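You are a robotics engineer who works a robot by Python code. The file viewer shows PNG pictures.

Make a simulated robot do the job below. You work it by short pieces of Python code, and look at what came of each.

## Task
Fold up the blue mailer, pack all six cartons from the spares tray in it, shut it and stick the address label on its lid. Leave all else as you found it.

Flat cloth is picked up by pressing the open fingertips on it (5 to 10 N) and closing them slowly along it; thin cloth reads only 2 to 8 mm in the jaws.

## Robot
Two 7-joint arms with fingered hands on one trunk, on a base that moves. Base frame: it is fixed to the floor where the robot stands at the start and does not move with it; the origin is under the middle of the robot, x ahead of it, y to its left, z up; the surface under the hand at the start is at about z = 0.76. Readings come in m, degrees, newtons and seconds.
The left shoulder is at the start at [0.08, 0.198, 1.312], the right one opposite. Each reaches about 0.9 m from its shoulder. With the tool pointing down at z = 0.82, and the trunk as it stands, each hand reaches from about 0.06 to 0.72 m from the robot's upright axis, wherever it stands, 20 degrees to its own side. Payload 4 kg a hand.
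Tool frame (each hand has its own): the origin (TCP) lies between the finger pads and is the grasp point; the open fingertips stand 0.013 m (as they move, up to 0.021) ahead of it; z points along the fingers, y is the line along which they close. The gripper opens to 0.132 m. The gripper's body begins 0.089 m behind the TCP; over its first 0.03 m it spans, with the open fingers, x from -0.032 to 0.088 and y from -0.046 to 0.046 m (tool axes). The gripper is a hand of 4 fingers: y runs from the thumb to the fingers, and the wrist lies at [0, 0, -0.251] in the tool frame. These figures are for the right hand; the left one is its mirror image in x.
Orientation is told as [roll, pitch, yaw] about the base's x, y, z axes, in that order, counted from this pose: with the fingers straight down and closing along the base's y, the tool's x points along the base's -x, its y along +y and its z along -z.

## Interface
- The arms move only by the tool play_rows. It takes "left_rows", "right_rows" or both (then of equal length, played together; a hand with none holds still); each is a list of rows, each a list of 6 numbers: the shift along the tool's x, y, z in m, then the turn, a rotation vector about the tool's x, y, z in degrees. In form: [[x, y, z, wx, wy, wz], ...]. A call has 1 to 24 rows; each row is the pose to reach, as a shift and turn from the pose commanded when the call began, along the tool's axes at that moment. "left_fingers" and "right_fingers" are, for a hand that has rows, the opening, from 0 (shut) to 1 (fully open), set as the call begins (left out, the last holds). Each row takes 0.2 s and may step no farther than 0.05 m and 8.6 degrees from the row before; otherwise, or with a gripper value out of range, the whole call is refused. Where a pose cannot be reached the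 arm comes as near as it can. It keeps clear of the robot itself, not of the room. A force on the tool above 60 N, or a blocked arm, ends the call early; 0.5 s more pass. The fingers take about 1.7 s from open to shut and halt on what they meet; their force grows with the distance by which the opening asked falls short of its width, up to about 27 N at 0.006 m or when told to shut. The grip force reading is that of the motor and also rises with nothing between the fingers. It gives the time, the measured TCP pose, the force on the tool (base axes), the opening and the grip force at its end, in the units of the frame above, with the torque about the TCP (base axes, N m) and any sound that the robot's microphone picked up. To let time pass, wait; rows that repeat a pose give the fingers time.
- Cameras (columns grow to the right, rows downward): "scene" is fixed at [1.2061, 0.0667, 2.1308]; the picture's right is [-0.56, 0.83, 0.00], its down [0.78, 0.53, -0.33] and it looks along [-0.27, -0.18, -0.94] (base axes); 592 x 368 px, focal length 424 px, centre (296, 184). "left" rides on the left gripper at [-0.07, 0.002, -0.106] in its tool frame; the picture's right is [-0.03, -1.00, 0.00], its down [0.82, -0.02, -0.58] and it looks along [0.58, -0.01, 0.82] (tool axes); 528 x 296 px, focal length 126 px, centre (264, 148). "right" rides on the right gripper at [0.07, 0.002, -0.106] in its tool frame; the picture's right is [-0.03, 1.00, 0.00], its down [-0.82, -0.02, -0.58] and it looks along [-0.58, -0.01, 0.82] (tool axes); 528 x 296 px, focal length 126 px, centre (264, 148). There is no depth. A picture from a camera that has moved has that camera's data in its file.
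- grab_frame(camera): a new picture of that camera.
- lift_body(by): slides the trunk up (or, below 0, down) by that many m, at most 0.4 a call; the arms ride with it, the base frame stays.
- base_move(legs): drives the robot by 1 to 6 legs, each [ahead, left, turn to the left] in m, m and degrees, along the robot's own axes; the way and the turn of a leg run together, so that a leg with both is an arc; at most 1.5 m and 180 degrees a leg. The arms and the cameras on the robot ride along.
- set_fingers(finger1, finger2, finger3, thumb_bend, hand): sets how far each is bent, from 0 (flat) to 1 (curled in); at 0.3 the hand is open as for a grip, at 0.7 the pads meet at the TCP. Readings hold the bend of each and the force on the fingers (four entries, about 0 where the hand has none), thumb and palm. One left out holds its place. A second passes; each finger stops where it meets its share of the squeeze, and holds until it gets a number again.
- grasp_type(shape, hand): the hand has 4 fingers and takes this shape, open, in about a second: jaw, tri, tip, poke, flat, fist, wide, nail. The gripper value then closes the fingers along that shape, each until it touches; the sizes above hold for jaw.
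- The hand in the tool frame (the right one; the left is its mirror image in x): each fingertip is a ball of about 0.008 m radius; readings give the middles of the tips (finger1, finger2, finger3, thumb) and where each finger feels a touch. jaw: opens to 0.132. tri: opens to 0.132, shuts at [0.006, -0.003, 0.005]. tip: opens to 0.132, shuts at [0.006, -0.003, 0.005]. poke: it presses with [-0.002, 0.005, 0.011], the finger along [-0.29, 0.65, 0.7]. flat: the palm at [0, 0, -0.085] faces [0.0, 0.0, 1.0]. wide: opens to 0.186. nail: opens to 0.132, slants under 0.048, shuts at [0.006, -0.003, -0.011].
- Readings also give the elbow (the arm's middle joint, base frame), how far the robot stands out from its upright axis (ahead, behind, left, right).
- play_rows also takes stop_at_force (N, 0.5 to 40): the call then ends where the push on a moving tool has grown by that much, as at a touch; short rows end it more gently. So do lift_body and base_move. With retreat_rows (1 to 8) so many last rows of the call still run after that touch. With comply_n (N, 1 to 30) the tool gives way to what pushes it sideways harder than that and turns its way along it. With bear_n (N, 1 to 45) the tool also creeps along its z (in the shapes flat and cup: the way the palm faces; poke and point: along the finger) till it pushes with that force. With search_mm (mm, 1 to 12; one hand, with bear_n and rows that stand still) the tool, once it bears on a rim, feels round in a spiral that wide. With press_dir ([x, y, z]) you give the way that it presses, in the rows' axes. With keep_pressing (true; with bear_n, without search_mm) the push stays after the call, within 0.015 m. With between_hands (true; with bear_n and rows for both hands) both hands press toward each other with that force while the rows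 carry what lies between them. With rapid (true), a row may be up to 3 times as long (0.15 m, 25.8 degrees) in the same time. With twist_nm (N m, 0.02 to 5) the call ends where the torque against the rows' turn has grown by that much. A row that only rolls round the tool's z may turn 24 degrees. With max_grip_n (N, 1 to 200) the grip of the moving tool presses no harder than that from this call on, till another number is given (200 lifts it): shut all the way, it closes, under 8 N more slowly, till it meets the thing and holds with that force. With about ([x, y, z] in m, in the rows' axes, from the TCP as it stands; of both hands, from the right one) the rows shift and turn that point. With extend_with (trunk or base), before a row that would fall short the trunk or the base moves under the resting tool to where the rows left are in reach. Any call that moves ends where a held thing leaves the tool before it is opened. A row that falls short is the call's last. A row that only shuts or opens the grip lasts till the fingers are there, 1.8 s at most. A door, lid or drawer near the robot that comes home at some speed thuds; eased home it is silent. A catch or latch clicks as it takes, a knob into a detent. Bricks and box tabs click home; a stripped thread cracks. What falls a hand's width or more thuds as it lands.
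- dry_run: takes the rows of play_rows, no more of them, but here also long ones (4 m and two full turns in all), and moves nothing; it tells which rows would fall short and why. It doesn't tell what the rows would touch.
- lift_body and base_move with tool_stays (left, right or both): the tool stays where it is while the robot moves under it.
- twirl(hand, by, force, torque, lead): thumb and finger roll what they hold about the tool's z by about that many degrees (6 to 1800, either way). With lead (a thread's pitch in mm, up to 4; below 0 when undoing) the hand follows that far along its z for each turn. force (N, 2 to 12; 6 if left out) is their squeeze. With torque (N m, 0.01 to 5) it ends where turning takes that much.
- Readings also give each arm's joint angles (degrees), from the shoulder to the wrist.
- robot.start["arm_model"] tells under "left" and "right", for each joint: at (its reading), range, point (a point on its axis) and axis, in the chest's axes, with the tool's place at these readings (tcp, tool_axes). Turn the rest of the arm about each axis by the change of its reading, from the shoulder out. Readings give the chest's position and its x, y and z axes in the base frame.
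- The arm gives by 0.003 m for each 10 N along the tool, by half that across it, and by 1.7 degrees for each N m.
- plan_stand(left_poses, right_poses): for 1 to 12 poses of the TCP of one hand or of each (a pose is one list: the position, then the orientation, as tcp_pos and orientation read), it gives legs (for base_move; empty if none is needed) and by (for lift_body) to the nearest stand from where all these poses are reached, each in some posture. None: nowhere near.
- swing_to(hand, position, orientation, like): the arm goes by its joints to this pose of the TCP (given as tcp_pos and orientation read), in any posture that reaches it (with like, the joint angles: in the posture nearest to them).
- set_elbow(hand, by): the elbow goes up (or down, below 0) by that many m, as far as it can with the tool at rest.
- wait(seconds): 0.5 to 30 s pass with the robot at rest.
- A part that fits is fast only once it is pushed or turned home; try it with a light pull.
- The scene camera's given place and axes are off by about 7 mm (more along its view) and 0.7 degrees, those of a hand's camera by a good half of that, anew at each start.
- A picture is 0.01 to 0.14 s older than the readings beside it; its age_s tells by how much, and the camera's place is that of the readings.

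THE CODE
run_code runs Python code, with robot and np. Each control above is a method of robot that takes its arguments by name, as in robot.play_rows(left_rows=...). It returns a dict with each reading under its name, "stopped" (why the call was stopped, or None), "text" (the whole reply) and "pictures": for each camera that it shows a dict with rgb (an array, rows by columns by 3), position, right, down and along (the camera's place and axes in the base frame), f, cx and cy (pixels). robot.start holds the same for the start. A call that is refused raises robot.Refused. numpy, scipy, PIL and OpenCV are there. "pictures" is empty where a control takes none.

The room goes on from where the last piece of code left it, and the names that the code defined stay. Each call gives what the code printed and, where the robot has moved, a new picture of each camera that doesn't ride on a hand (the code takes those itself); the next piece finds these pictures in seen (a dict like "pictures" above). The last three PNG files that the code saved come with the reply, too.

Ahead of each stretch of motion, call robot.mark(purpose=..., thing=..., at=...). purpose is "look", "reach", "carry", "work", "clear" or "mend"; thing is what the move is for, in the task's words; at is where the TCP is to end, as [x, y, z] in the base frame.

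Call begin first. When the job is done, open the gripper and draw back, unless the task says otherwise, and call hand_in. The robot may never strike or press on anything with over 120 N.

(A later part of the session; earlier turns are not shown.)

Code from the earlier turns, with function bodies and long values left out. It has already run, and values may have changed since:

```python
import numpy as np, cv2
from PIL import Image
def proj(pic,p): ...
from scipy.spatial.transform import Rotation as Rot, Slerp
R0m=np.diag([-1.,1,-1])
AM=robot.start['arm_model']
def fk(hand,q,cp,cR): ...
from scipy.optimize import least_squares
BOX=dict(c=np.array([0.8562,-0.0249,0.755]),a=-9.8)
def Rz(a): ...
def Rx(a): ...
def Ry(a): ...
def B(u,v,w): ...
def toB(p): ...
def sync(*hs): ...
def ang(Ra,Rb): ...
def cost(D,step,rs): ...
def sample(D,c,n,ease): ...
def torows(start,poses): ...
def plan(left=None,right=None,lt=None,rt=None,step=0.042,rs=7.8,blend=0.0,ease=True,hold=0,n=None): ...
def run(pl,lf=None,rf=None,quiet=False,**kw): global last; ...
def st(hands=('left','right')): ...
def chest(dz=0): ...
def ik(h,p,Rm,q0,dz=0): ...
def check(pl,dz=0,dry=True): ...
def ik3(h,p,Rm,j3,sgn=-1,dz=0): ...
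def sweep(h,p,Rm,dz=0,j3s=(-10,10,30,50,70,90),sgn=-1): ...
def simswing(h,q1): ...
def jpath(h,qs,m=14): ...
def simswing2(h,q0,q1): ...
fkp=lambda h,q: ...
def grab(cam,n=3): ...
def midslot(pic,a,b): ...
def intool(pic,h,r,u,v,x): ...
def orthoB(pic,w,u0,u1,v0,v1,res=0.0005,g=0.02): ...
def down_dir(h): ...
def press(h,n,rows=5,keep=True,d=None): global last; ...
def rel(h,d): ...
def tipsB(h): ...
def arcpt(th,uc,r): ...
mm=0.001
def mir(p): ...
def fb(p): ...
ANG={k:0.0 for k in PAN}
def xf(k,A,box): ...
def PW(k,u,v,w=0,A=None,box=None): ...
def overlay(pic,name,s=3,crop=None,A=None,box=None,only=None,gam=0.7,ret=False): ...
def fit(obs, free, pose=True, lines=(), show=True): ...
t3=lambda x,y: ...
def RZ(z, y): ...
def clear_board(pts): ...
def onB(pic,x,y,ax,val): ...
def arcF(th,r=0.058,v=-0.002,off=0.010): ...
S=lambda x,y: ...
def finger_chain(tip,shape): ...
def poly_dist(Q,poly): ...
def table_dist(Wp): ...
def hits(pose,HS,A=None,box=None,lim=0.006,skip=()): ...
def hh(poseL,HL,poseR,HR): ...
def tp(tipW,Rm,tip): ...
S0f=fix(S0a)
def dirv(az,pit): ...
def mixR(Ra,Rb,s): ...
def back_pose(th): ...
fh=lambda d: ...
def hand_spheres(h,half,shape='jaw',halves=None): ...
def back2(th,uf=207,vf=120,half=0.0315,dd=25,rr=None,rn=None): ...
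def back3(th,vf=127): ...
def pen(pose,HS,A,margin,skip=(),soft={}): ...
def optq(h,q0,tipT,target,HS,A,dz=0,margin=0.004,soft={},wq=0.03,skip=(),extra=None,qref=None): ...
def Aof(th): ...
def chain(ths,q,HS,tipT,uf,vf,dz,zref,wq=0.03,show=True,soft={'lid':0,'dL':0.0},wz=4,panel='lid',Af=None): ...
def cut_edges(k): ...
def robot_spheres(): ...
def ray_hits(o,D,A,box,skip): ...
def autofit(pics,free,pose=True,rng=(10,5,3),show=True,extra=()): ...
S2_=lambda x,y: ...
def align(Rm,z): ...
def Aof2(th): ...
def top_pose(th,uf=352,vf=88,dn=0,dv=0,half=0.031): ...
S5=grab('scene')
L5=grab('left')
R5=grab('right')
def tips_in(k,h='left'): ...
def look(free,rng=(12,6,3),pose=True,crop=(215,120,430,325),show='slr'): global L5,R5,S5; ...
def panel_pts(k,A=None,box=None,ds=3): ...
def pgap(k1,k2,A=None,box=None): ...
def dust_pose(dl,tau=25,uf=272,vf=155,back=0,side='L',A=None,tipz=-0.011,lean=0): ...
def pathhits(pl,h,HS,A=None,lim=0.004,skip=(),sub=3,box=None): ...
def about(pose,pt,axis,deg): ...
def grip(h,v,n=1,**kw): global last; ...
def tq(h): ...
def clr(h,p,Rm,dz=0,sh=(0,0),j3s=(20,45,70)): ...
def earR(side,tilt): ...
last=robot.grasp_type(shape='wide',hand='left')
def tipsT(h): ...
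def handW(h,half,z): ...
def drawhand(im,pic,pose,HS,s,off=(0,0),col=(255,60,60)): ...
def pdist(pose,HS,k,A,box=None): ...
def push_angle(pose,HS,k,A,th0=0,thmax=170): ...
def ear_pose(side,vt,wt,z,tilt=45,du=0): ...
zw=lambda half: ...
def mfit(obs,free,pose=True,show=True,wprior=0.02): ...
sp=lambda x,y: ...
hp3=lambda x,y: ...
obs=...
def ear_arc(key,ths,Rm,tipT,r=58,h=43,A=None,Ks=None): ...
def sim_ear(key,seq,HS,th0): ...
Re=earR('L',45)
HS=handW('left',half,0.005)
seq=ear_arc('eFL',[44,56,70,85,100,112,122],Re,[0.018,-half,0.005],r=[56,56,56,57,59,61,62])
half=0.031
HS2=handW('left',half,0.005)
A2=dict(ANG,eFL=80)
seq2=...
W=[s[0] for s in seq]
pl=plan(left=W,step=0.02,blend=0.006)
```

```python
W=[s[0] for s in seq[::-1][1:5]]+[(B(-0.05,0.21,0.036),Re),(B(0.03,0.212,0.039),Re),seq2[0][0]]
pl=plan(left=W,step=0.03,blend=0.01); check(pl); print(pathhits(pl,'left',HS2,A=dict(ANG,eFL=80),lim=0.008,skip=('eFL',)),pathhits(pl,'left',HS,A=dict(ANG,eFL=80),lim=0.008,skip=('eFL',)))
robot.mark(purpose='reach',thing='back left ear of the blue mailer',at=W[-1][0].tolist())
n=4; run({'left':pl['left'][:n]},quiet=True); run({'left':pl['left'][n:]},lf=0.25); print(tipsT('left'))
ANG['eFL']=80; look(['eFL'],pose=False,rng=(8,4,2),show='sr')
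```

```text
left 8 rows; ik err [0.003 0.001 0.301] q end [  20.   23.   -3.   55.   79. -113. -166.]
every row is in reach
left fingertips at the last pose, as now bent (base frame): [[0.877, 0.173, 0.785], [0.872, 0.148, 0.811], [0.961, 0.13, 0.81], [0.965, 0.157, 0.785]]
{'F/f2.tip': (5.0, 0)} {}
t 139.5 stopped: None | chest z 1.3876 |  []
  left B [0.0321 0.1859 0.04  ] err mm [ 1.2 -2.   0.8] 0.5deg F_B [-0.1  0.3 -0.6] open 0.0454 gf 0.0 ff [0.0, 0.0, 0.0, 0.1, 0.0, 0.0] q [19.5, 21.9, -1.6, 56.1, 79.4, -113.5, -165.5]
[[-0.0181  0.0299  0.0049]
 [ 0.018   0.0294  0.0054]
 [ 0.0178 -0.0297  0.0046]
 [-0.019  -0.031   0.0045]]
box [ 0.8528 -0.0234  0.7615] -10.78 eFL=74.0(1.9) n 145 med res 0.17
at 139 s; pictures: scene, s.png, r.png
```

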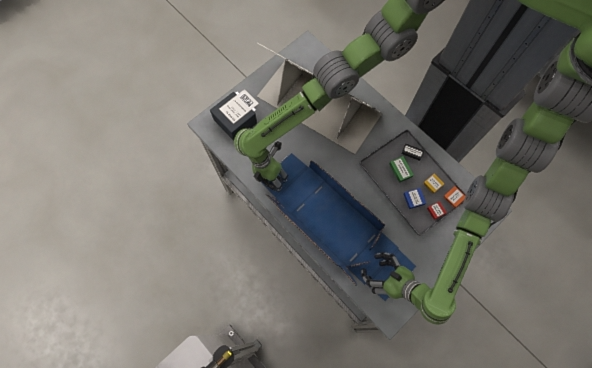

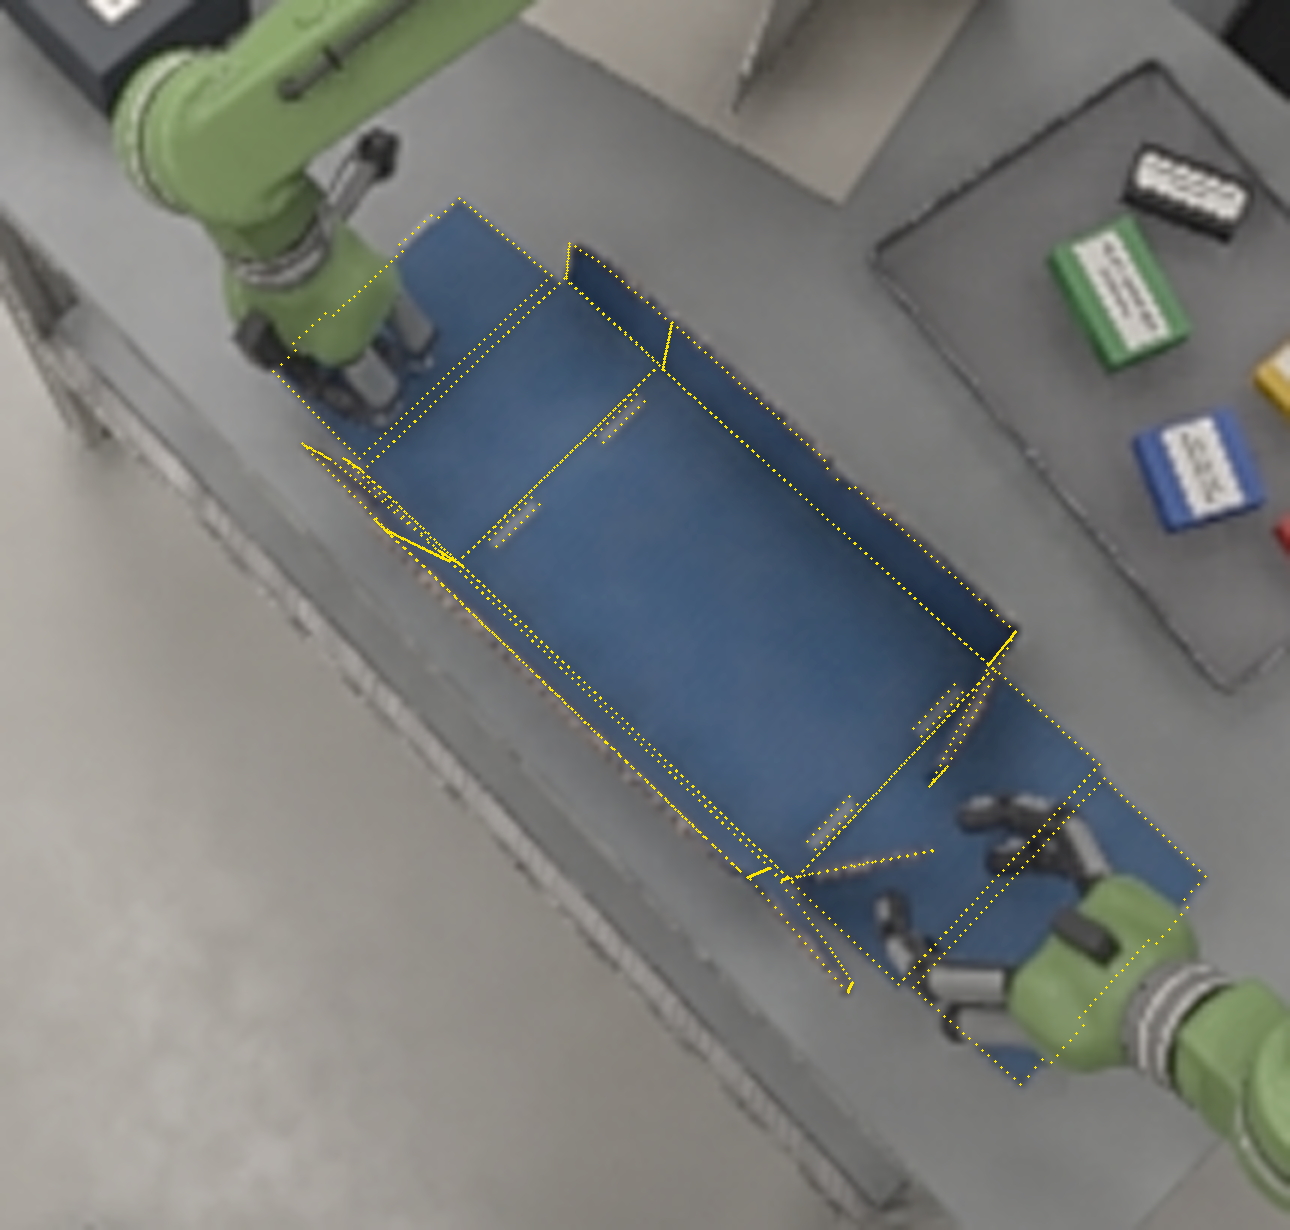

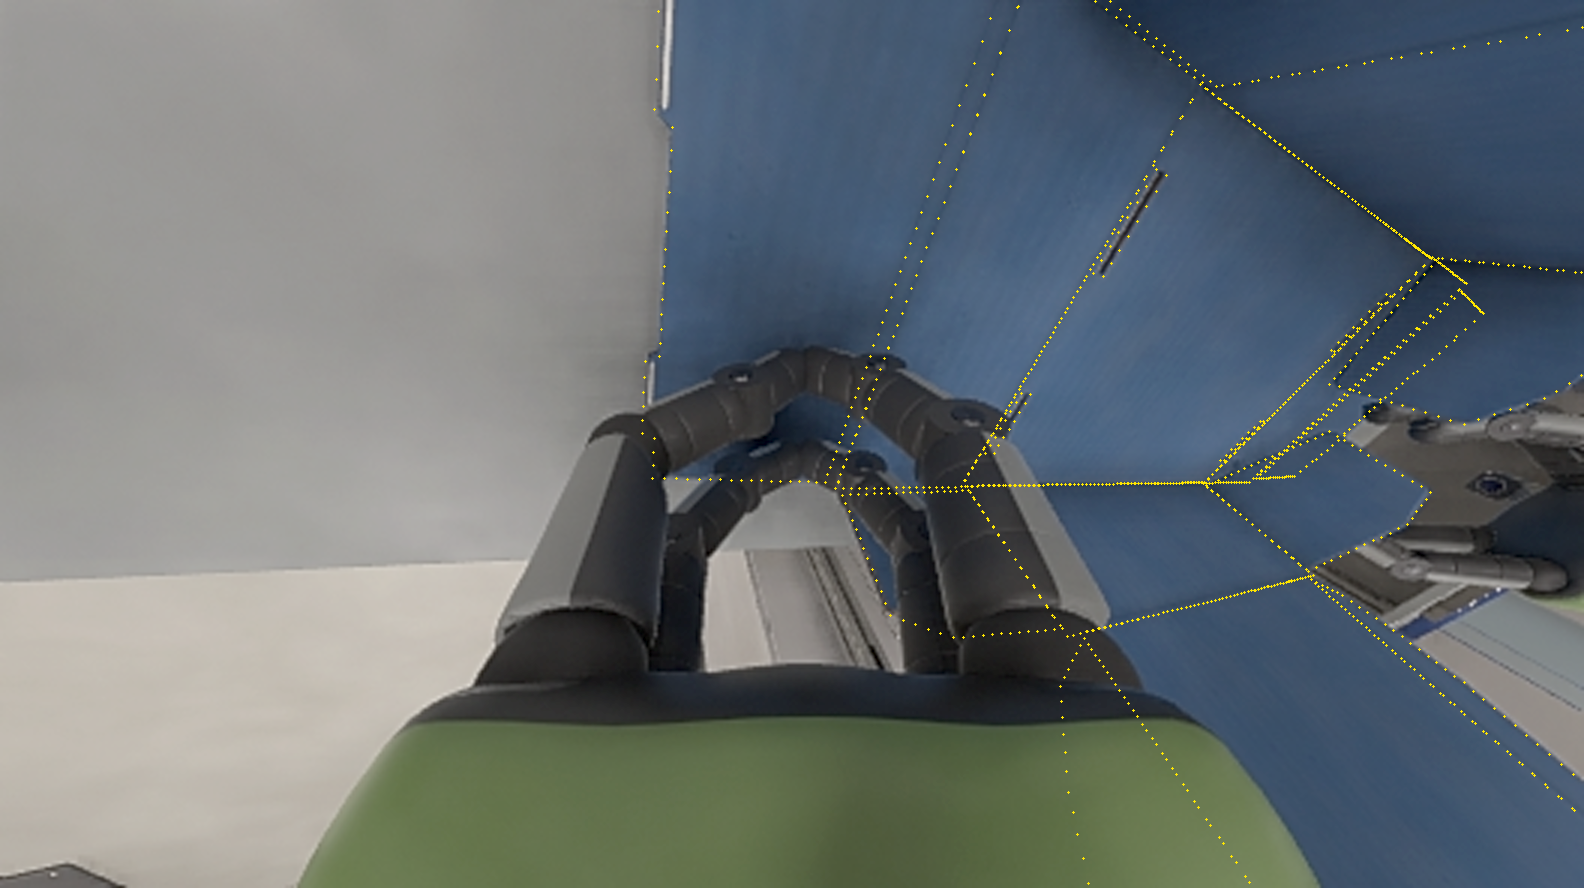

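```python
ANG['eFL']=74; half=0.036; HS2=handW('left',half,0.005)
seq2=ear_arc('eKL',[44,55,68],Re,[0.018,-half,0.005],r=58); W=[s[0] for s in seq2]; print(toB(W[-1][0]))
uc=0.0045
W+=[ear_pose('L',vt,0.046,0.005,du=uc) for vt in (0.14,0.125,0.11,0.095,0.085,0.078,0.074)]
thF,thK=74,54
for ps in W:
    thF,cF=push_angle(ps,HS2,'eFL',ANG,thF); thK,cK=push_angle(ps,HS2,'eKL',ANG,thK)
    print((toB(ps[0])*1000).round(0),thF,cF and (str(cF[0]),cF[1].tolist()),thK,cK and (str(cK[0]),cK[1].tolist()),fh(hits(ps,HS2,dict(ANG,eFL=thF,eKL=thK),lim=0.008,skip=('eFL','eKL'))))
```

```text
[0.0062 0.1707 0.0436]
[ 23. 188.  40.] 74 None 54 None {}
[ 14. 181.  42.] 74 None 56 ('f3.tip', [125.0, 181.0, -10.0]) {}
[  6. 171.  44.] 74 None 69 ('f3.tip', [124.0, 181.0, -11.0]) {}
[  5. 156.  37.] 84 ('f2.tip', [-127.0, 175.0, -11.0]) 84 ('f3.tip', [117.0, 175.0, -11.0]) {}
[  4. 141.  37.] 101 ('f2.tip', [-127.0, 172.0, -11.0]) 101 ('f3.tip', [117.0, 172.0, -11.0]) {}
[  4. 126.  37.] 117 ('f2.tip', [-127.0, 174.0, -10.0]) 117 ('f3.tip', [117.0, 174.0, -10.0]) {}
[  5. 111.  37.] 131 ('f2.tip', [-127.0, 180.0, -11.0]) 131 ('f3.tip', [117.0, 179.0, -11.0]) {}
[  4. 101.  37.] 138 ('f2.tip', [-127.0, 185.0, -11.0]) 138 ('f3.tip', [117.0, 185.0, -11.0]) {}
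[ 5. 94. 37.] 142 ('f2.tip', [-127.0, 190.0, -11.0]) 142 ('f3.tip', [117.0, 189.0, -11.0]) {}
[ 4. 90. 37.] 144 ('f2.tip', [-127.0, 192.0, -11.0]) 144 ('f3.tip', [117.0, 192.0, -10.0]) {}
at 139 s; pictures: none, as the robot has not moved
```

```python
W=[(B(*toB(p)[:2],0.039),Rm) for p,Rm in W[1:4]]+[(B(uc,0.097,0.039),Re)]
grip('left',0.305,n=1)
pl=plan(left=W,step=0.016,blend=0.005); check(pl)
robot.mark(purpose='work',thing='left ears of the blue mailer',at=W[-1][0].tolist())
run(pl); print(tipsT('left'))
ANG.update(eFL=140,eKL=140); look(None,show='sr')
```

```text
t 140.2 stopped: None | chest z 1.3876 |  []
  left B [0.0319 0.1858 0.0399] err mm [ 1.  -2.1  0.7] 0.5deg F_B [ 0.4 -0.3 -0.1] open 0.0559 gf 0.1 ff [0.0, 0.0, 0.0, 0.0, 0.2, 0.0] q [19.6, 21.7, -1.5, 56.3, 79.4, -113.5, -165.5]
left 8 rows; ik err [0.001 0.    0.296] q end [   8.   11.    1.   68.   78. -107. -158.]
every row is in reach
left fingertips at the last pose, as now bent (base frame): [[0.843, 0.087, 0.785], [0.838, 0.062, 0.81], [0.909, 0.048, 0.81], [0.914, 0.074, 0.784]]
t 142.3 stopped: None | chest z 1.3876 |  []
  left B [0.0058 0.0965 0.0383] err mm [ 1.3 -0.5 -0.7] 0.3deg F_B [0.  1.4 0.3] open 0.0559 gf 0.1 ff [0.0, 1.1, 1.0, 0.1, 0.1, 0.0] q [8.4, 10.5, 1.7, 68.0, 78.4, -106.7, -158.4]
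[[-0.0173  0.0365  0.0051]
 [ 0.0177  0.0363  0.0053]
 [ 0.0175 -0.0362  0.0057]
 [-0.0184 -0.036   0.0049]]
at 142 s; pictures: scene, s.png, r.png
```

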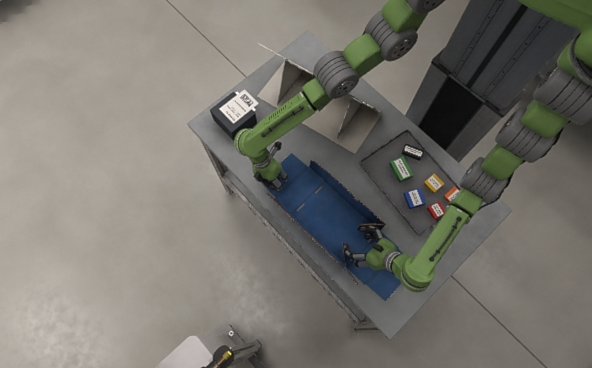

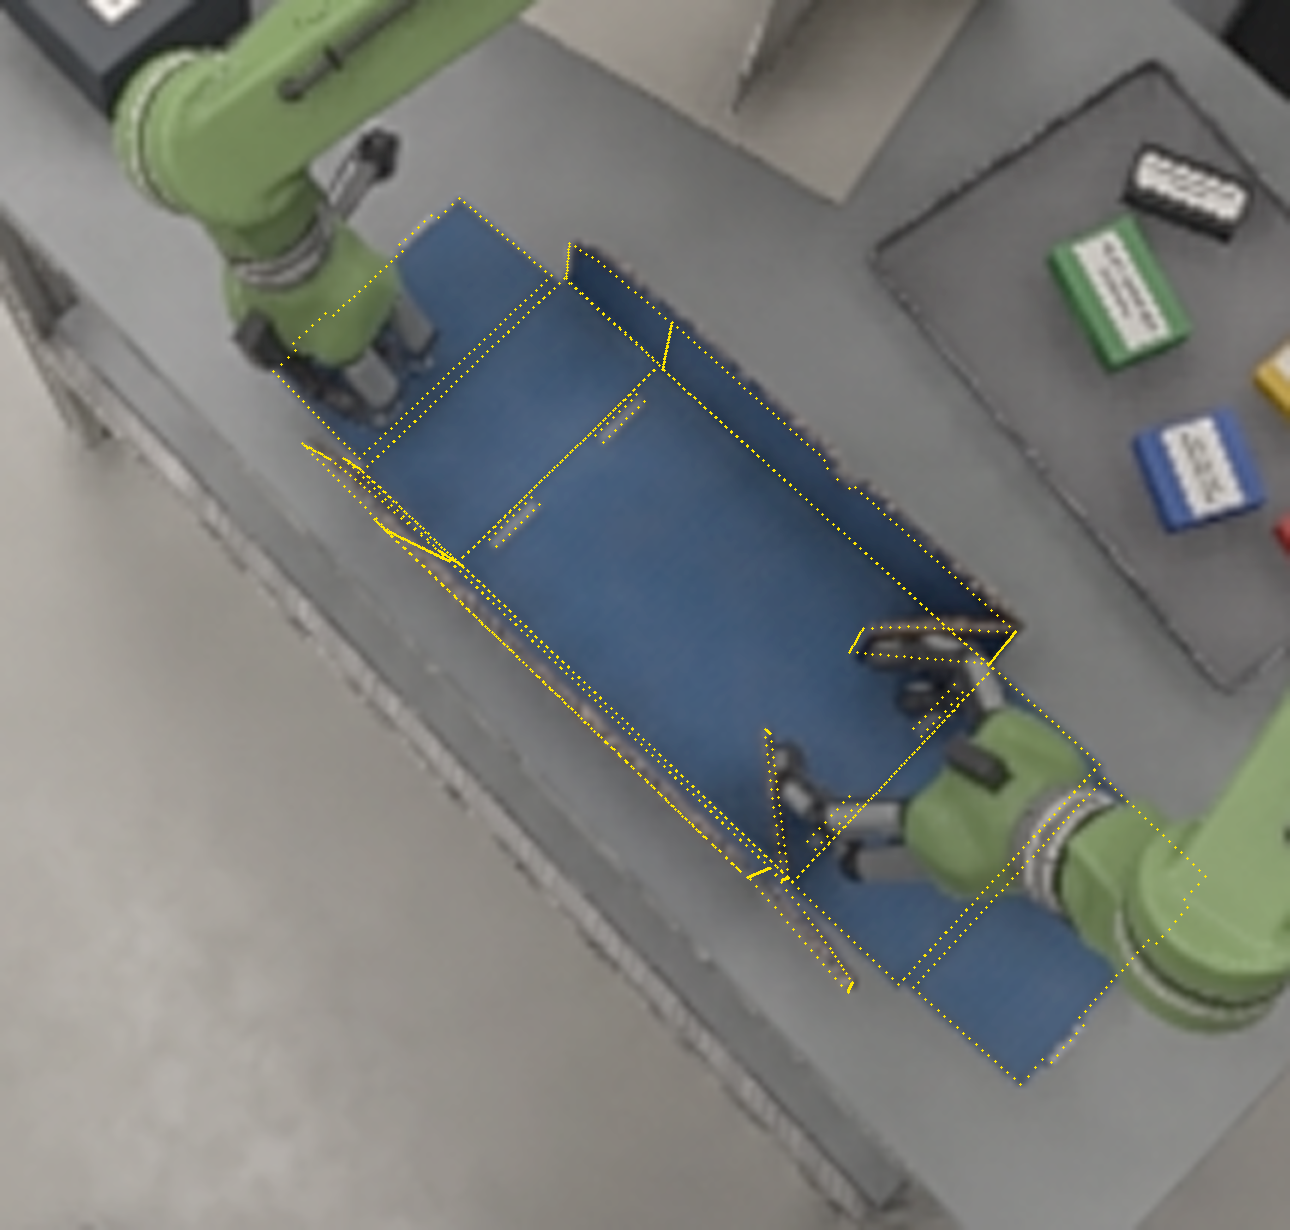

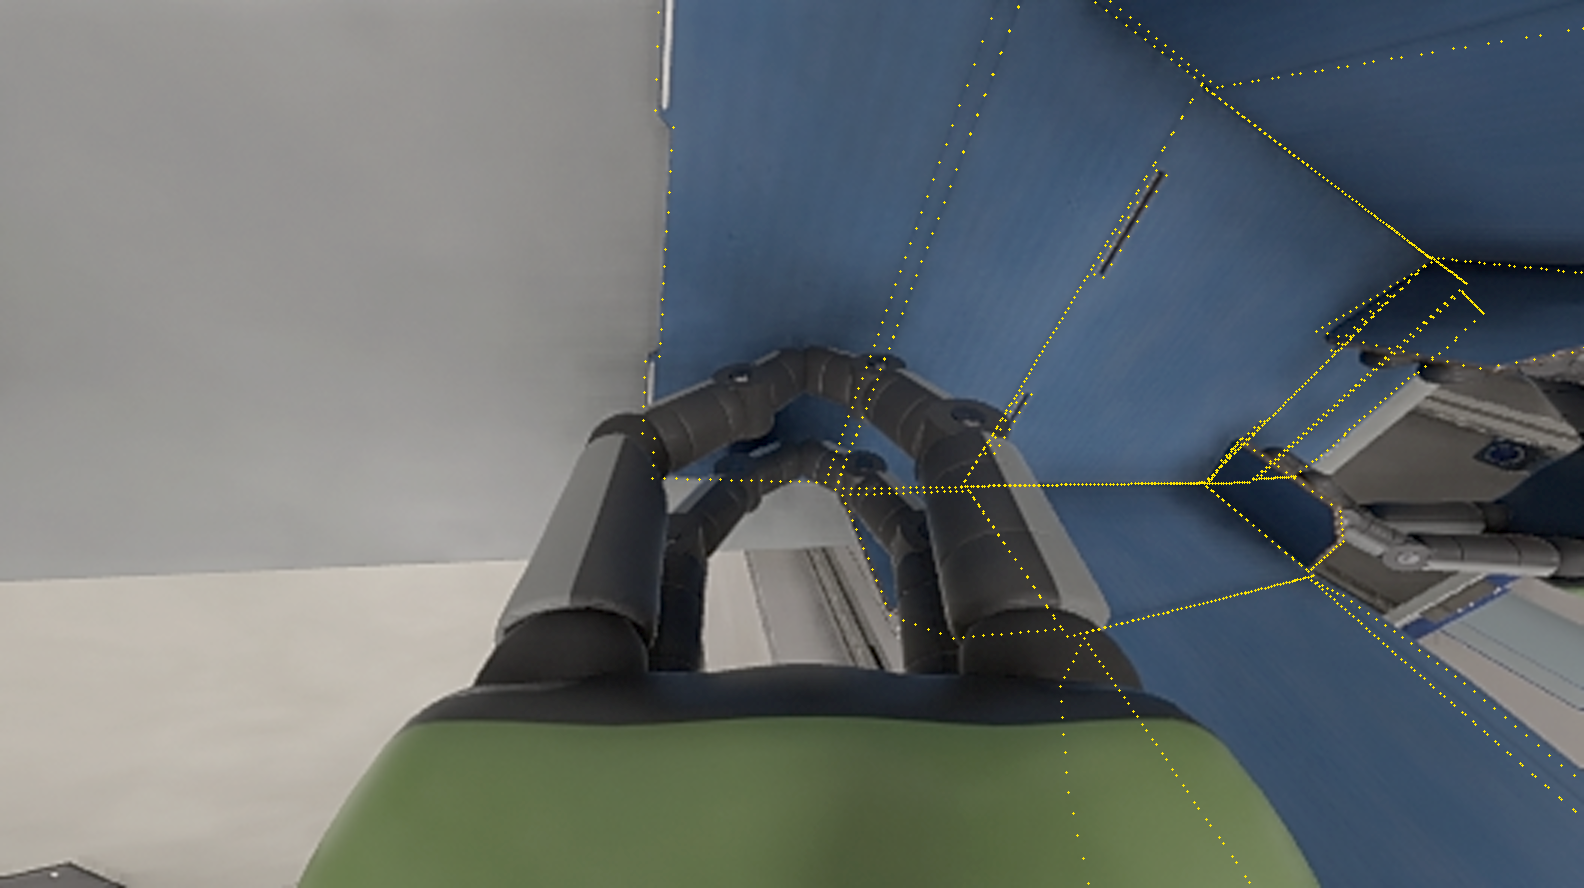

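```python
W=[(B(uc,0.155,0.039),Re),(B(uc-0.004,0.178,0.052),Re)]
pl=plan(left=W,step=0.018,blend=0.01); check(pl,dry=False)
robot.mark(purpose='clear',thing='left ears of the blue mailer',at=W[-1][0].tolist())
run(pl)
ANG.update(eFL=87,eKL=87,F=87,K=78.5); look(['eFL','eKL','F','K'],pose=False,rng=(6,3,2),show='')
im=overlay(S5,None,10,(335,205,410,280),ret=True,only=[]); im2=overlay(S5,None,10,(335,205,410,280),ret=True); Image.fromarray(np.hstack([im,im2])).save('s.png')
overlay(L5,'l.png')
```

```text
left 6 rows; ik err [0.001 0.    0.3  ] q end [  20.   13.    3.   66.   83. -120. -159.]
t 143.8 stopped: None | chest z 1.3876 |  []
  left B [0.0033 0.1777 0.0527] err mm [ 2.8 -0.3  0.7] 0.6deg F_B [ 0.4 -0.4 -1. ] open 0.0562 gf 0.1 ff [0.1, 0.0, 0.0, 0.0, 0.1, 0.1] q [19.8, 11.6, 3.6, 66.8, 83.1, -119.6, -158.5]
box [ 0.8528 -0.0234  0.7615] -10.78 eFL=87.4(3.4) eKL=96.5(1.5) F=85.0(0.3) K=77.2(0.1) n 218 med res 0.30
at 144 s; pictures: scene, s.png, l.png
```

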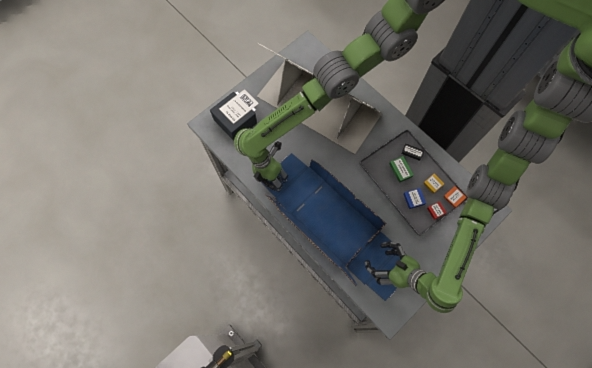

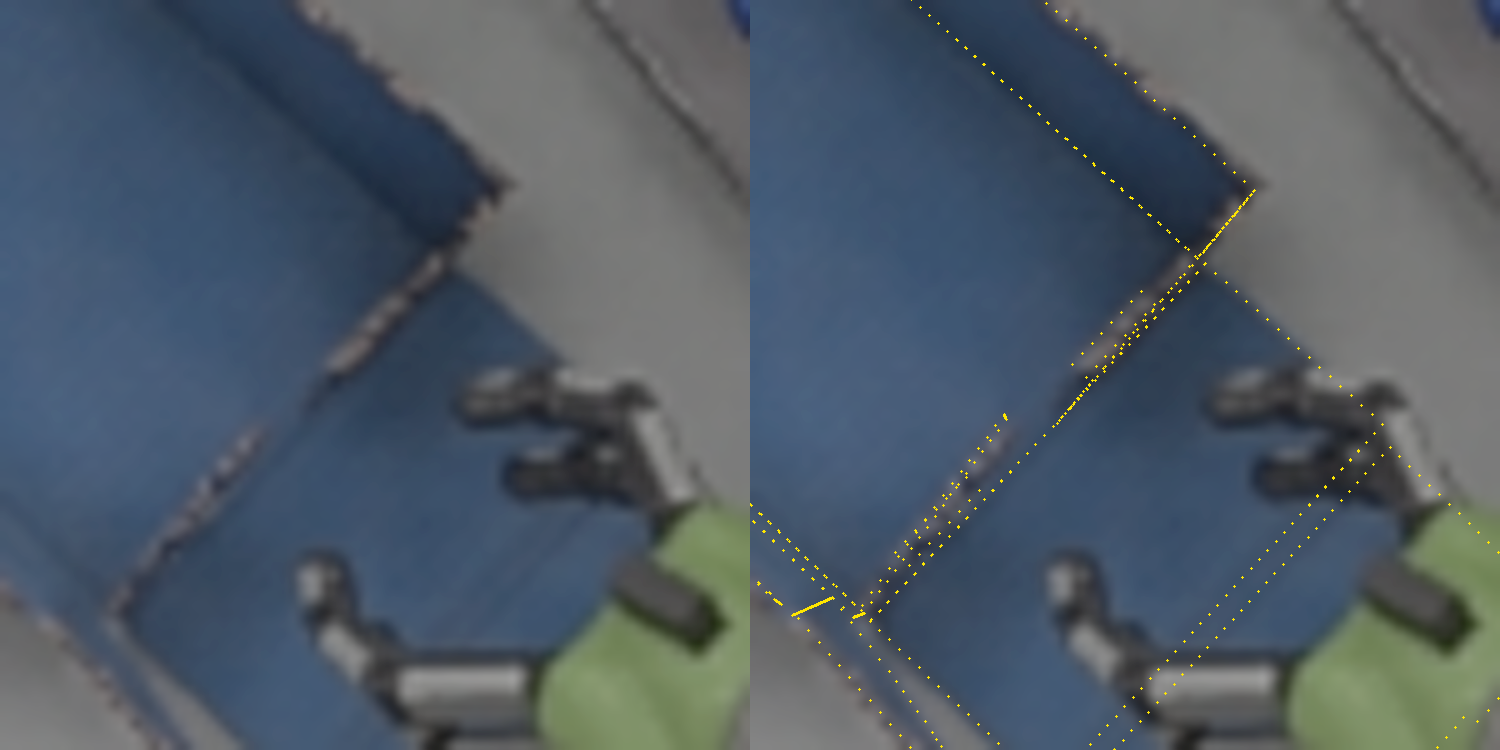

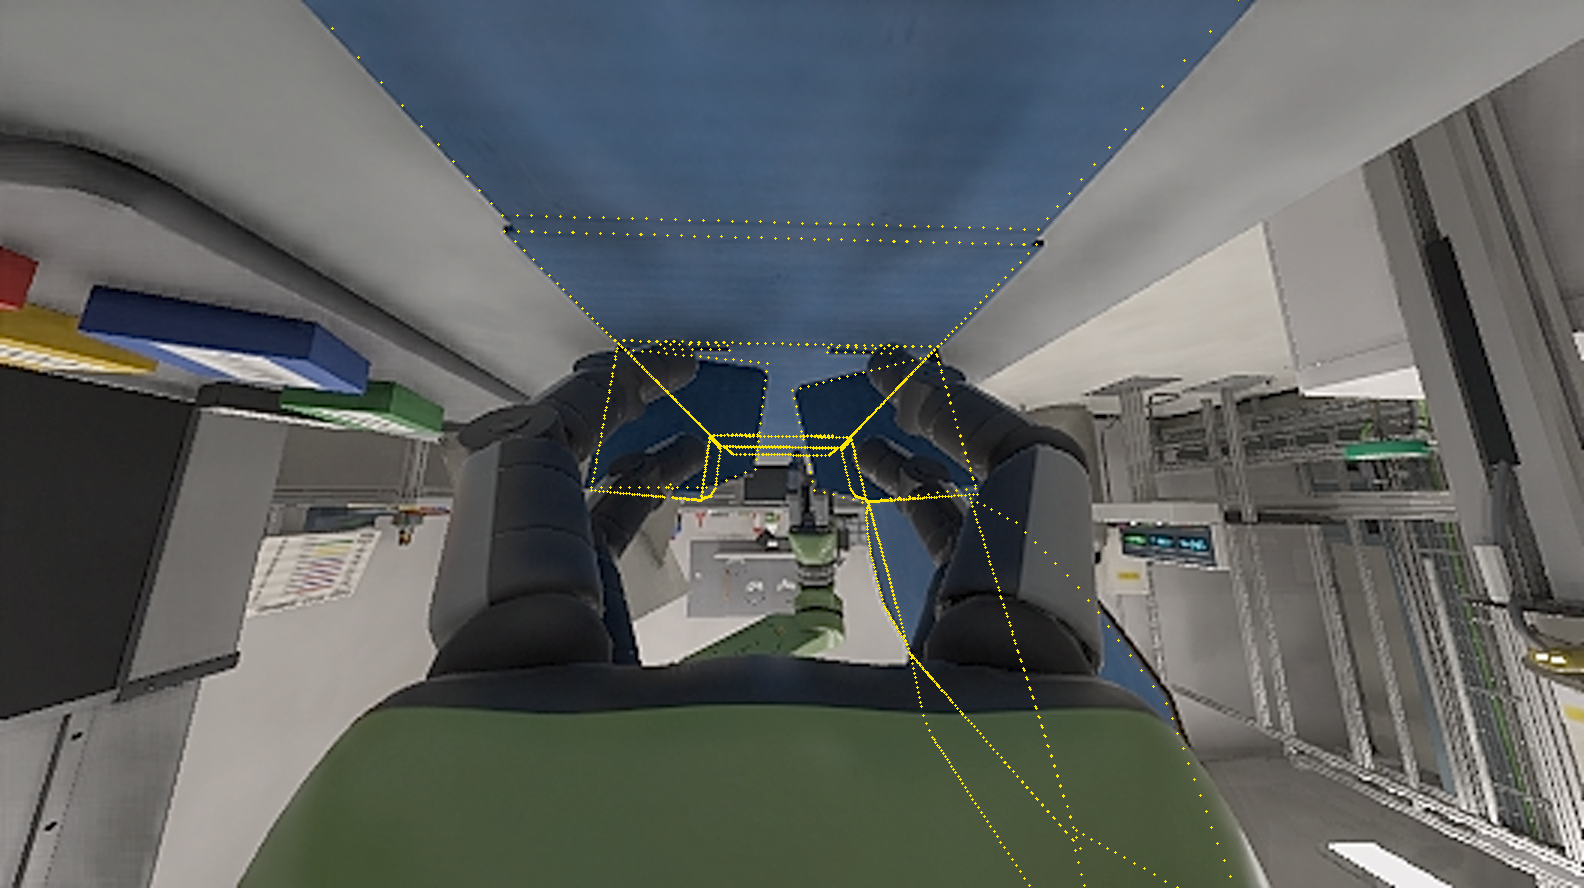

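```python
ANG.update(eFL=88,eKL=92,F=85.5,K=77.5)
def Bx(bx,u,v,w): return bx['c']+Rz(bx['a'])@np.array([u,v,w])
def sideR(side,tau,yaw,bx):
    # yaw 90: closing along u, camera outward; yaw 0: closing across the wall, camera to the front. tau: fingers point inward
    s=1 if side=='L' else -1
    if side=='R': R_=Rz(yaw)@R0m
    else: R_=Rz(180-yaw)@R0m
    return Rz(bx['a'])@Rx(-s*tau)@R_
def wall_pose(side,a,phi,tau,yaw,r=42,half=0.031,u=-12,A=None,bx=None,gap=0,b=None):
    bx=bx or BOX; s=1 if side=='L' else -1; A=dict(A or ANG); b=phi/2 if b is None else b; A.update({'A'+side:a,'B'+side:b,'C'+side:phi-b})
    Rm=sideR(side,tau,yaw,bx); tipT=np.array([0.018*s,half,0.005]); k='C'+side
    if a+phi>=90-tau+3: P=PW(k,u,s*(208.5+r),-10.5-gap,A,bx)
    else:
        E=PW(k,u,s*281,-2.5,A,bx); f=-Rm[:,2]; nf=s*Rm[:,0]; P=E-f*(72.5-r)*mm-nf*(10+gap)*mm
    return tp(P,Rm,tipT),A
print((Rz(BOX['a']).T@sideR('R',48,90,BOX)).round(2),(Rz(BOX['a']).T@sideR('L',48,90,BOX)).round(2),(Rz(BOX['a']).T@sideR('L',0,0,BOX)).round(2),sep='\n')
WP=[(20,12,48,90),(32,16,46,90),(48,20,42,88),(64,22,36,80),(80,24,28,68),(90,30,20,52),(90,50,12,32),(90,70,5,14),(90,90,0,2),(90,110,0,0),(90,135,0,0)]
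HR=handW('right',0.031,0.005); Af=dict(ANG,eFR=88,eKR=90,K=86,F=90)
for w in WP:
    ps,A=wall_pose('R',*w,A=Af); print(w,(toB(ps[0])*1000).round(0),fh(hits(ps,HR,A,lim=0.007)))
def armtab(h,poses,dz,j3s=(15,45)):
    out=[]
    for p,Rm in poses:
        o=[]
        for j3 in j3s:
            q,c=ik3(h,p,Rm,j3,-1,dz); o.append('%3.0f'%(1000*clear_board(fk(h,q,*chest(dz))[0])) if c<1 else ' --')
        out.append('/'.join(o))
    return ' | '.join(out)
for c,a in (((0.84,0.07),-12),((0.83,0.105),-13),((0.85,0.13),-13),((0.87,0.13),-13)):
    bx=dict(c=np.r_[c,0.7615],a=a); P=[wall_pose('R',*WP[i],A=Af,bx=bx)[0] for i in (0,3,5,8,10)]+[(Bx(bx,-0.03,-0.1228,0.04),sideR('R',0,0,bx)),(Bx(bx,0.06,-0.195,0.039),sideR('R',45,90,bx)),(Bx(bx,-0.06,-0.195,0.039),sideR('R',45,90,bx)),(Bx(bx,0,-0.097,0.039),sideR('R',45,90,bx))]
    for dz in (0,0.04): print(c,dz,armtab('right',P,dz))
```

```text
[[-0.   -1.   -0.  ]
 [-0.67  0.    0.74]
 [-0.74  0.   -0.67]]
[[-0.   -1.    0.  ]
 [-0.67  0.   -0.74]
 [ 0.74 -0.   -0.67]]
[[ 1. -0.  0.]
 [-0. -1.  0.]
 [ 0.  0. -1.]]
(20, 12, 48, 90) [  19. -266.   27.] {'CR/f2.m': -1.3, 'CR/f2.d': 3.0, 'CR/f2.tip': 5.4, 'CR/f3.m': -0.2, 'CR/f3.d': 3.0, 'CR/f3.tip': 5.4, 'table/f1.tip': 4.0, 'table/f4.tip': 4.0}
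(32, 16, 46, 90) [  19. -247.   59.] {'CR/f2.m': -0.5, 'CR/f2.d': -0.4, 'CR/f2.tip': -0.5, 'CR/f3.m': -0.5, 'CR/f3.d': -0.4, 'CR/f3.tip': -0.5}
(48, 20, 42, 88) [  18. -223.   88.] {'CR/f2.m': 4.8, 'CR/f2.d': 2.1, 'CR/f2.tip': -0.5, 'CR/f3.d': 4.5, 'CR/f3.tip': 1.5}
(64, 22, 36, 80) [  15. -196.  106.] {'CR/f2.d': 3.5, 'CR/f2.tip': -0.5}
(80, 24, 28, 68) [  10. -166.  116.] {'CR/f2.d': 4.2, 'CR/f2.tip': -0.5}
(90, 30, 20, 52) [   1. -145.  117.] {'CR/f2.d': 4.6, 'CR/f2.tip': -0.5}
(90, 50, 12, 32) [ -11. -134.  114.] {'CR/f2.d': 5.8, 'CR/f2.tip': -0.5}
(90, 70, 5, 14) [ -22. -121.  108.] {'CR/f1.tip': 1.8, 'CR/f2.tip': -0.5}
(90, 90, 0, 2) [ -29. -111.   96.] {'CR/f1.tip': -0.5, 'CR/f2.tip': -0.5}
(90, 110, 0, 0) [ -30. -109.   80.] {'eFR/f4.tip': 5.2, 'AR/f3.tip': 2.6, 'AR/f4.tip': 2.6, 'BR/f3.tip': 3.2, 'BR/f4.tip': 3.2, 'CR/f1.tip': -0.5, 'CR/f2.tip': -0.5}
(90, 135, 0, 0) [ -30. -114.   61.] {'CR/f1.tip': -0.5, 'CR/f2.tip': -0.5}
(0.84, 0.07) 0 -18/ 27 | -21/  2 | -12/ 10 | -12/ 10 | -23/ -2 | -31/-10 |   5/ -- | -39/-43 | -47/-24
(0.84, 0.07) 0.04  30/ -- |   7/ 29 |  15/ 36 |  15/ 36 |   3/ 25 |  -5/ 18 |  --/ -- | -39/ -- | -18/ --
(0.83, 0.105) 0 -44/ -- | -29/ -8 | -14/  6 |  -7/ 14 | -16/  2 | -24/ -6 | -21/ 12 | -37/-36 | -45/-35
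(0.83, 0.105) 0.04  --/ -- |  -2/ 20 |  11/ 33 |  18/ 38 |   7/ 28 |  -2/ 20 |  --/ 62 | -40/ -- | -30/ -2
(0.85, 0.13) 0 -38/ -- | -25/ -3 | -10/ 12 |   3/ 26 |  -4/ 17 | -11/ 10 |  -9/ 28 | -38/-39 | -48/-24
(0.85, 0.13) 0.04  --/ -- |   2/ 24 |  17/ 38 |  30/ 53 |  22/ 45 |  15/ 38 |  --/ -- | -40/ -- | -18/ 12
(0.87, 0.13) 0 -21/ -- | -17/  7 |  -5/ 19 |   3/ 32 |   2/ 27 |  -5/ 20 |   7/ -- | -41/-41 | -36/ -7
(0.87, 0.13) 0.04  --/ -- |  12/ 35 |  24/ 48 |  38/ 64 |  31/ 58 |  25/ 52 |  --/ -- | -36/ -- |  -1/ --
at 144 s; pictures: none, as the robot has not moved
```

```python
im=overlay(S5,None,4,(300,0,592,280),ret=True,only=[],gam=0.5); Image.fromarray(im).save('a.png')
im=overlay(S0f,None,4,(300,0,592,280),ret=True,only=[],gam=0.5); Image.fromarray(im).save('b.png')
print(robot.start['text'][:2500])
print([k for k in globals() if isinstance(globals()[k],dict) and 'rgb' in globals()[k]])
```

```text
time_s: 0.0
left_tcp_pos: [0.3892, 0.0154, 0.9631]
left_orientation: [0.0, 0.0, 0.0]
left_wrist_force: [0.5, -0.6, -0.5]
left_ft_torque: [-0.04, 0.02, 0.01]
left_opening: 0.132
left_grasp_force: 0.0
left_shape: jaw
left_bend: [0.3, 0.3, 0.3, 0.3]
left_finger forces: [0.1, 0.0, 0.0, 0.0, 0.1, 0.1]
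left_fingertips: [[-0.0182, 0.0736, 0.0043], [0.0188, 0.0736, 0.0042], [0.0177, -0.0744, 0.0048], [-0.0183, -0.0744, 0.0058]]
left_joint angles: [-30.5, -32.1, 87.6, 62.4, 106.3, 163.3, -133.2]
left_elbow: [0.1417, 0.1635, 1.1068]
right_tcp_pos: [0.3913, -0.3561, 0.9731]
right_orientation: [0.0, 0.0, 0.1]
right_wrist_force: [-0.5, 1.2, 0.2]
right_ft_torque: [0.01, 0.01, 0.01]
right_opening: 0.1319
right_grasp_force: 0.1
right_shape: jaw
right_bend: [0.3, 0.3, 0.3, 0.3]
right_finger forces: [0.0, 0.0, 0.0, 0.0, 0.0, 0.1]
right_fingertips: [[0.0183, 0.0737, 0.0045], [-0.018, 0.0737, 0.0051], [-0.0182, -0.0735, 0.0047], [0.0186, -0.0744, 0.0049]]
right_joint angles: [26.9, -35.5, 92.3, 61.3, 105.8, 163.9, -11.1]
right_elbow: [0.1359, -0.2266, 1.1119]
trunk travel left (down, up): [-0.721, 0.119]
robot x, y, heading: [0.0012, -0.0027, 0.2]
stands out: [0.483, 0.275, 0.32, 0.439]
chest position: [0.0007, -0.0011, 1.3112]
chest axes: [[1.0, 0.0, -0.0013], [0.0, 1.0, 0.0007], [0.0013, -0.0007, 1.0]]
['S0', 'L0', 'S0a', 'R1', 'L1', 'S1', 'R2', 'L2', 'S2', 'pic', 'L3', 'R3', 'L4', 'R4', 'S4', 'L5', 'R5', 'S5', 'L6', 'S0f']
at 144 s; pictures: a.png, b.png
```

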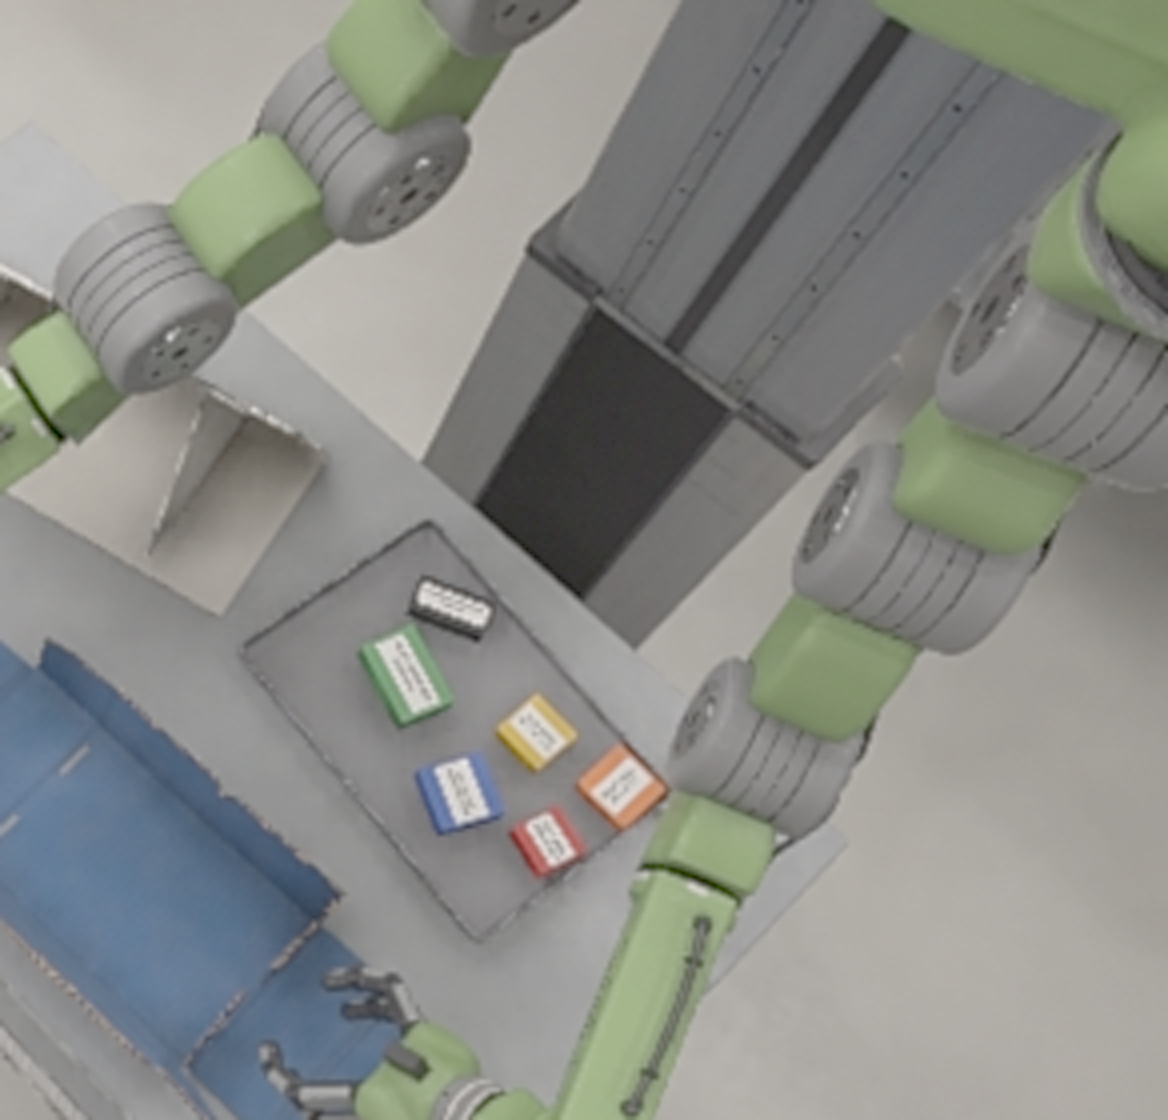

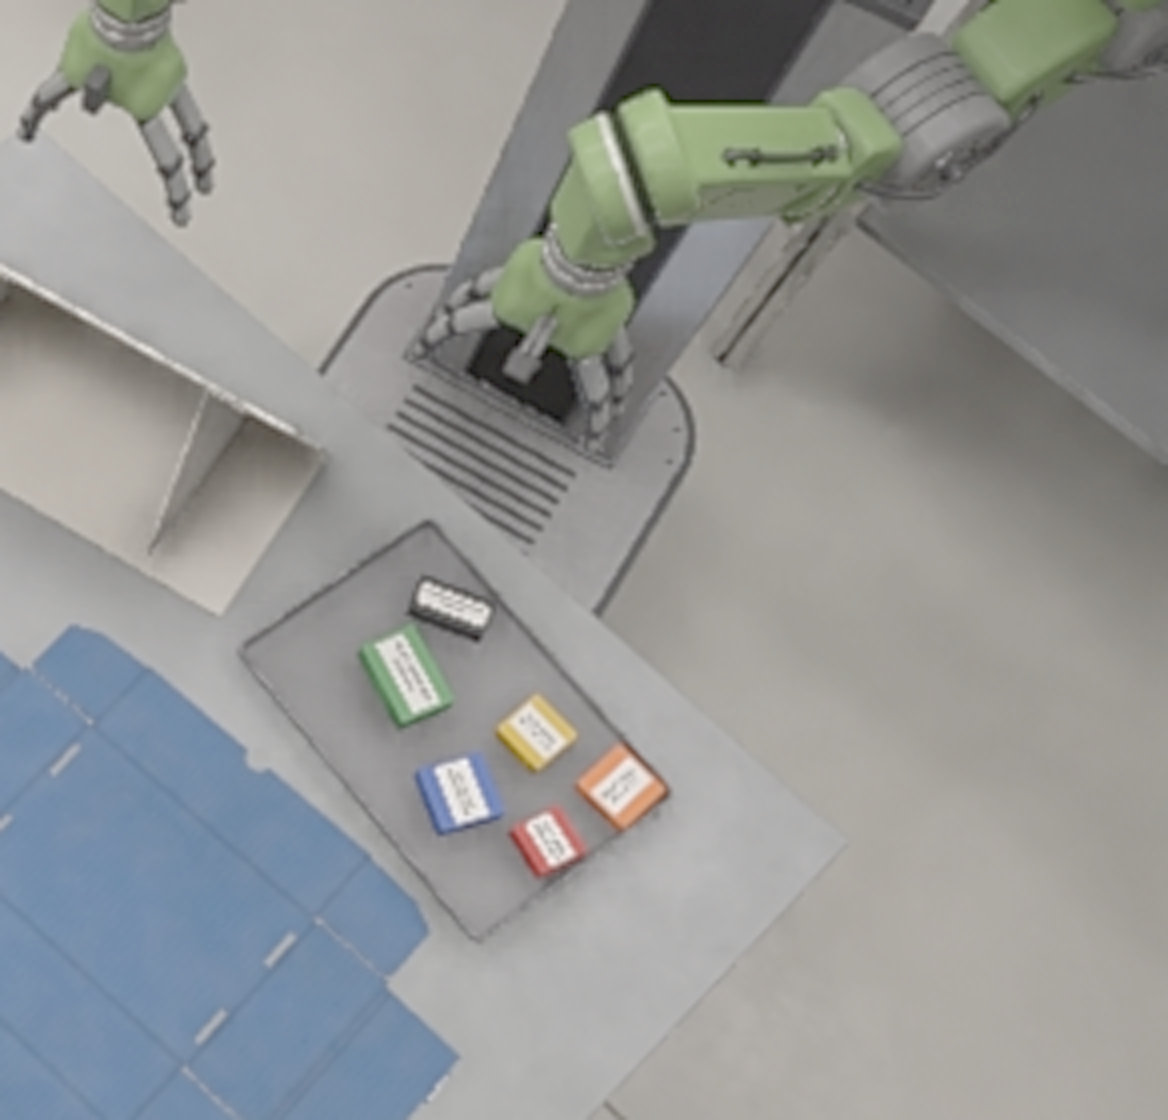

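```python
TB=dict(c=np.array([0.885,0.14,0.7615]),a=-11.0); DZ=1.428-last['chest position'][2]
def bestclr(h,p,Rm,dz,j4s=(12,40)):
    rg=np.array(AM[h]['range']); ch=chest(dz); out=[]; idx=[0,1,2,4,5,6]
    for j4 in j4s:
        best=None
        for j7 in (-140,-40,80):
            q=np.array([0,0,45,j4,50,-105,j7],float)
            def f(x):
                q[idx]=x; pts,T=fk(h,q,*ch); return np.r_[(pts[-1]-p)*1000,np.degrees(Rot.from_matrix(T@Rm.T).as_rotvec())*3,max(0,10-q[2])*0.3]
            s=least_squares(f,q[idx],bounds=(rg[idx,0],rg[idx,1]),max_nfev=40); q[idx]=s.x
            if best is None or s.cost<best[1]: best=(q.copy(),s.cost)
            if s.cost<0.01: break
        out.append((round(1000*clear_board(fk(h,best[0],*ch)[0])),best[0].round(0).astype(int).tolist()) if best[1]<1 else None)
    return out
def handR(side,tau,yaw,lean,bx):
    # lean>0: the wrist goes toward the back (+u)
    return Rz(bx['a'])@Ry(lean)@Rz(-bx['a'])@sideR(side,tau,yaw,bx)
B_old=dict(BOX); BOX.update(TB); A0r=dict(ANG,F=90,eFR=0,eKR=0); half=0.036; HRw=handW('right',half,0.005)
for tau,lean in ((45,0),(38,10),(30,0),(30,12),(30,20),(22,12)):
    Rm=handR('R',tau,90,lean,TB); print('tau',tau,'lean',lean,(Rm[:,2]@Rz(TB['a'])).round(2))
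    for key,tipT,ths in (('eFR',[-0.018,half,0.005],(-8,45,122)),('eKR',[-0.018,-half,0.005],(-8,68))):
        for ps,A in ear_arc(key,ths,Rm,tipT,r=60,h=48,A=A0r): print('   ',key,A[key],bestclr('right',*ps,DZ))
BOX.update(B_old)
```

```text
tau 45 lean 0 [ 0.    0.71 -0.71]
    eFR -8 [None, None]
    eFR 45 [None, (12, [3, 3, 24, 40, 74, -92, -172])]
    eFR 122 [None, (34, [-7, 12, 15, 40, 72, -82, -169])]
    eKR -8 [None, None]
    eKR 68 [None, (26, [1, 6, 23, 40, 74, -91, -169])]
tau 38 lean 10 [-0.14  0.62 -0.78]
    eFR -8 [(37, [1, -10, 57, 12, 66, -90, -168]), (3, [1, -7, 36, 40, 69, -99, -158])]
    eFR 45 [(72, [0, 8, 39, 12, 66, -89, -167]), (39, [0, 12, 17, 40, 68, -98, -157])]
    eFR 122 [(101, [-9, 20, 27, 12, 66, -81, -165]), None]
    eKR -8 [None, None]
    eKR 68 [(90, [-2, 9, 41, 12, 67, -90, -163]), (55, [-2, 12, 20, 40, 69, -100, -153])]
tau 30 lean 0 [ 0.    0.5  -0.87]
    eFR -8 [(48, [-3, -26, 76, 12, 55, -76, -171]), (17, [-3, -23, 55, 40, 57, -87, -162])]
    eFR 45 [(61, [-4, -9, 61, 12, 55, -78, -169]), (27, [-4, -7, 40, 40, 57, -88, -159])]
    eFR 122 [(81, [-14, 1, 51, 12, 54, -72, -162]), (46, [-14, 4, 30, 40, 55, -82, -153])]
    eKR -8 [(123, [-3, 24, 26, 12, 55, -76, -172]), None]
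    eKR 68 [(74, [-6, -6, 59, 12, 55, -78, -166]), (40, [-6, -3, 38, 40, 57, -89, -156])]
tau 30 lean 12 [-0.18  0.5  -0.85]
    eFR -8 [(51, [-3, -10, 61, 12, 58, -90, -160]), (16, [-3, -8, 40, 40, 62, -101, -150])]
    eFR 45 [(86, [-4, 8, 42, 12, 58, -90, -159]), (51, [-4, 11, 21, 40, 62, -100, -150])]
    eFR 122 [(116, [-13, 21, 28, 12, 58, -83, -156]), None]
    eKR -8 [None, None]
    eKR 68 [(105, [-6, 10, 44, 12, 59, -92, -155]), (65, [-6, 13, 22, 40, 63, -102, -145])]
tau 30 lean 20 [-0.3   0.5  -0.81]
    eFR -8 [(63, [-3, 1, 47, 12, 61, -97, -153]), (30, [-3, 4, 26, 40, 66, -108, -143])]
    eFR 45 [(111, [-4, 24, 23, 12, 60, -95, -155]), None]
    eFR 122 [None, None]
    eKR -8 [None, None]
    eKR 68 [(130, [-6, 23, 28, 12, 62, -99, -149]), (83, [-6, 27, 6, 40, 67, -109, -139])]
tau 22 lean 12 [-0.19  0.37 -0.91]
    eFR -8 [(62, [-8, -12, 64, 12, 51, -90, -153]), (27, [-8, -9, 43, 40, 55, -101, -144])]
    eFR 45 [(95, [-8, 7, 46, 12, 51, -90, -152]), (59, [-8, 9, 25, 40, 55, -101, -144])]
    eFR 122 [(126, [-16, 21, 30, 12, 50, -84, -148]), (78, [-16, 25, 8, 40, 53, -94, -140])]
    eKR -8 [None, None]
    eKR 68 [(115, [-10, 9, 47, 12, 52, -93, -148]), (70, [-10, 12, 26, 40, 57, -104, -139])]
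at 144 s; pictures: none, as the robot has not moved
```

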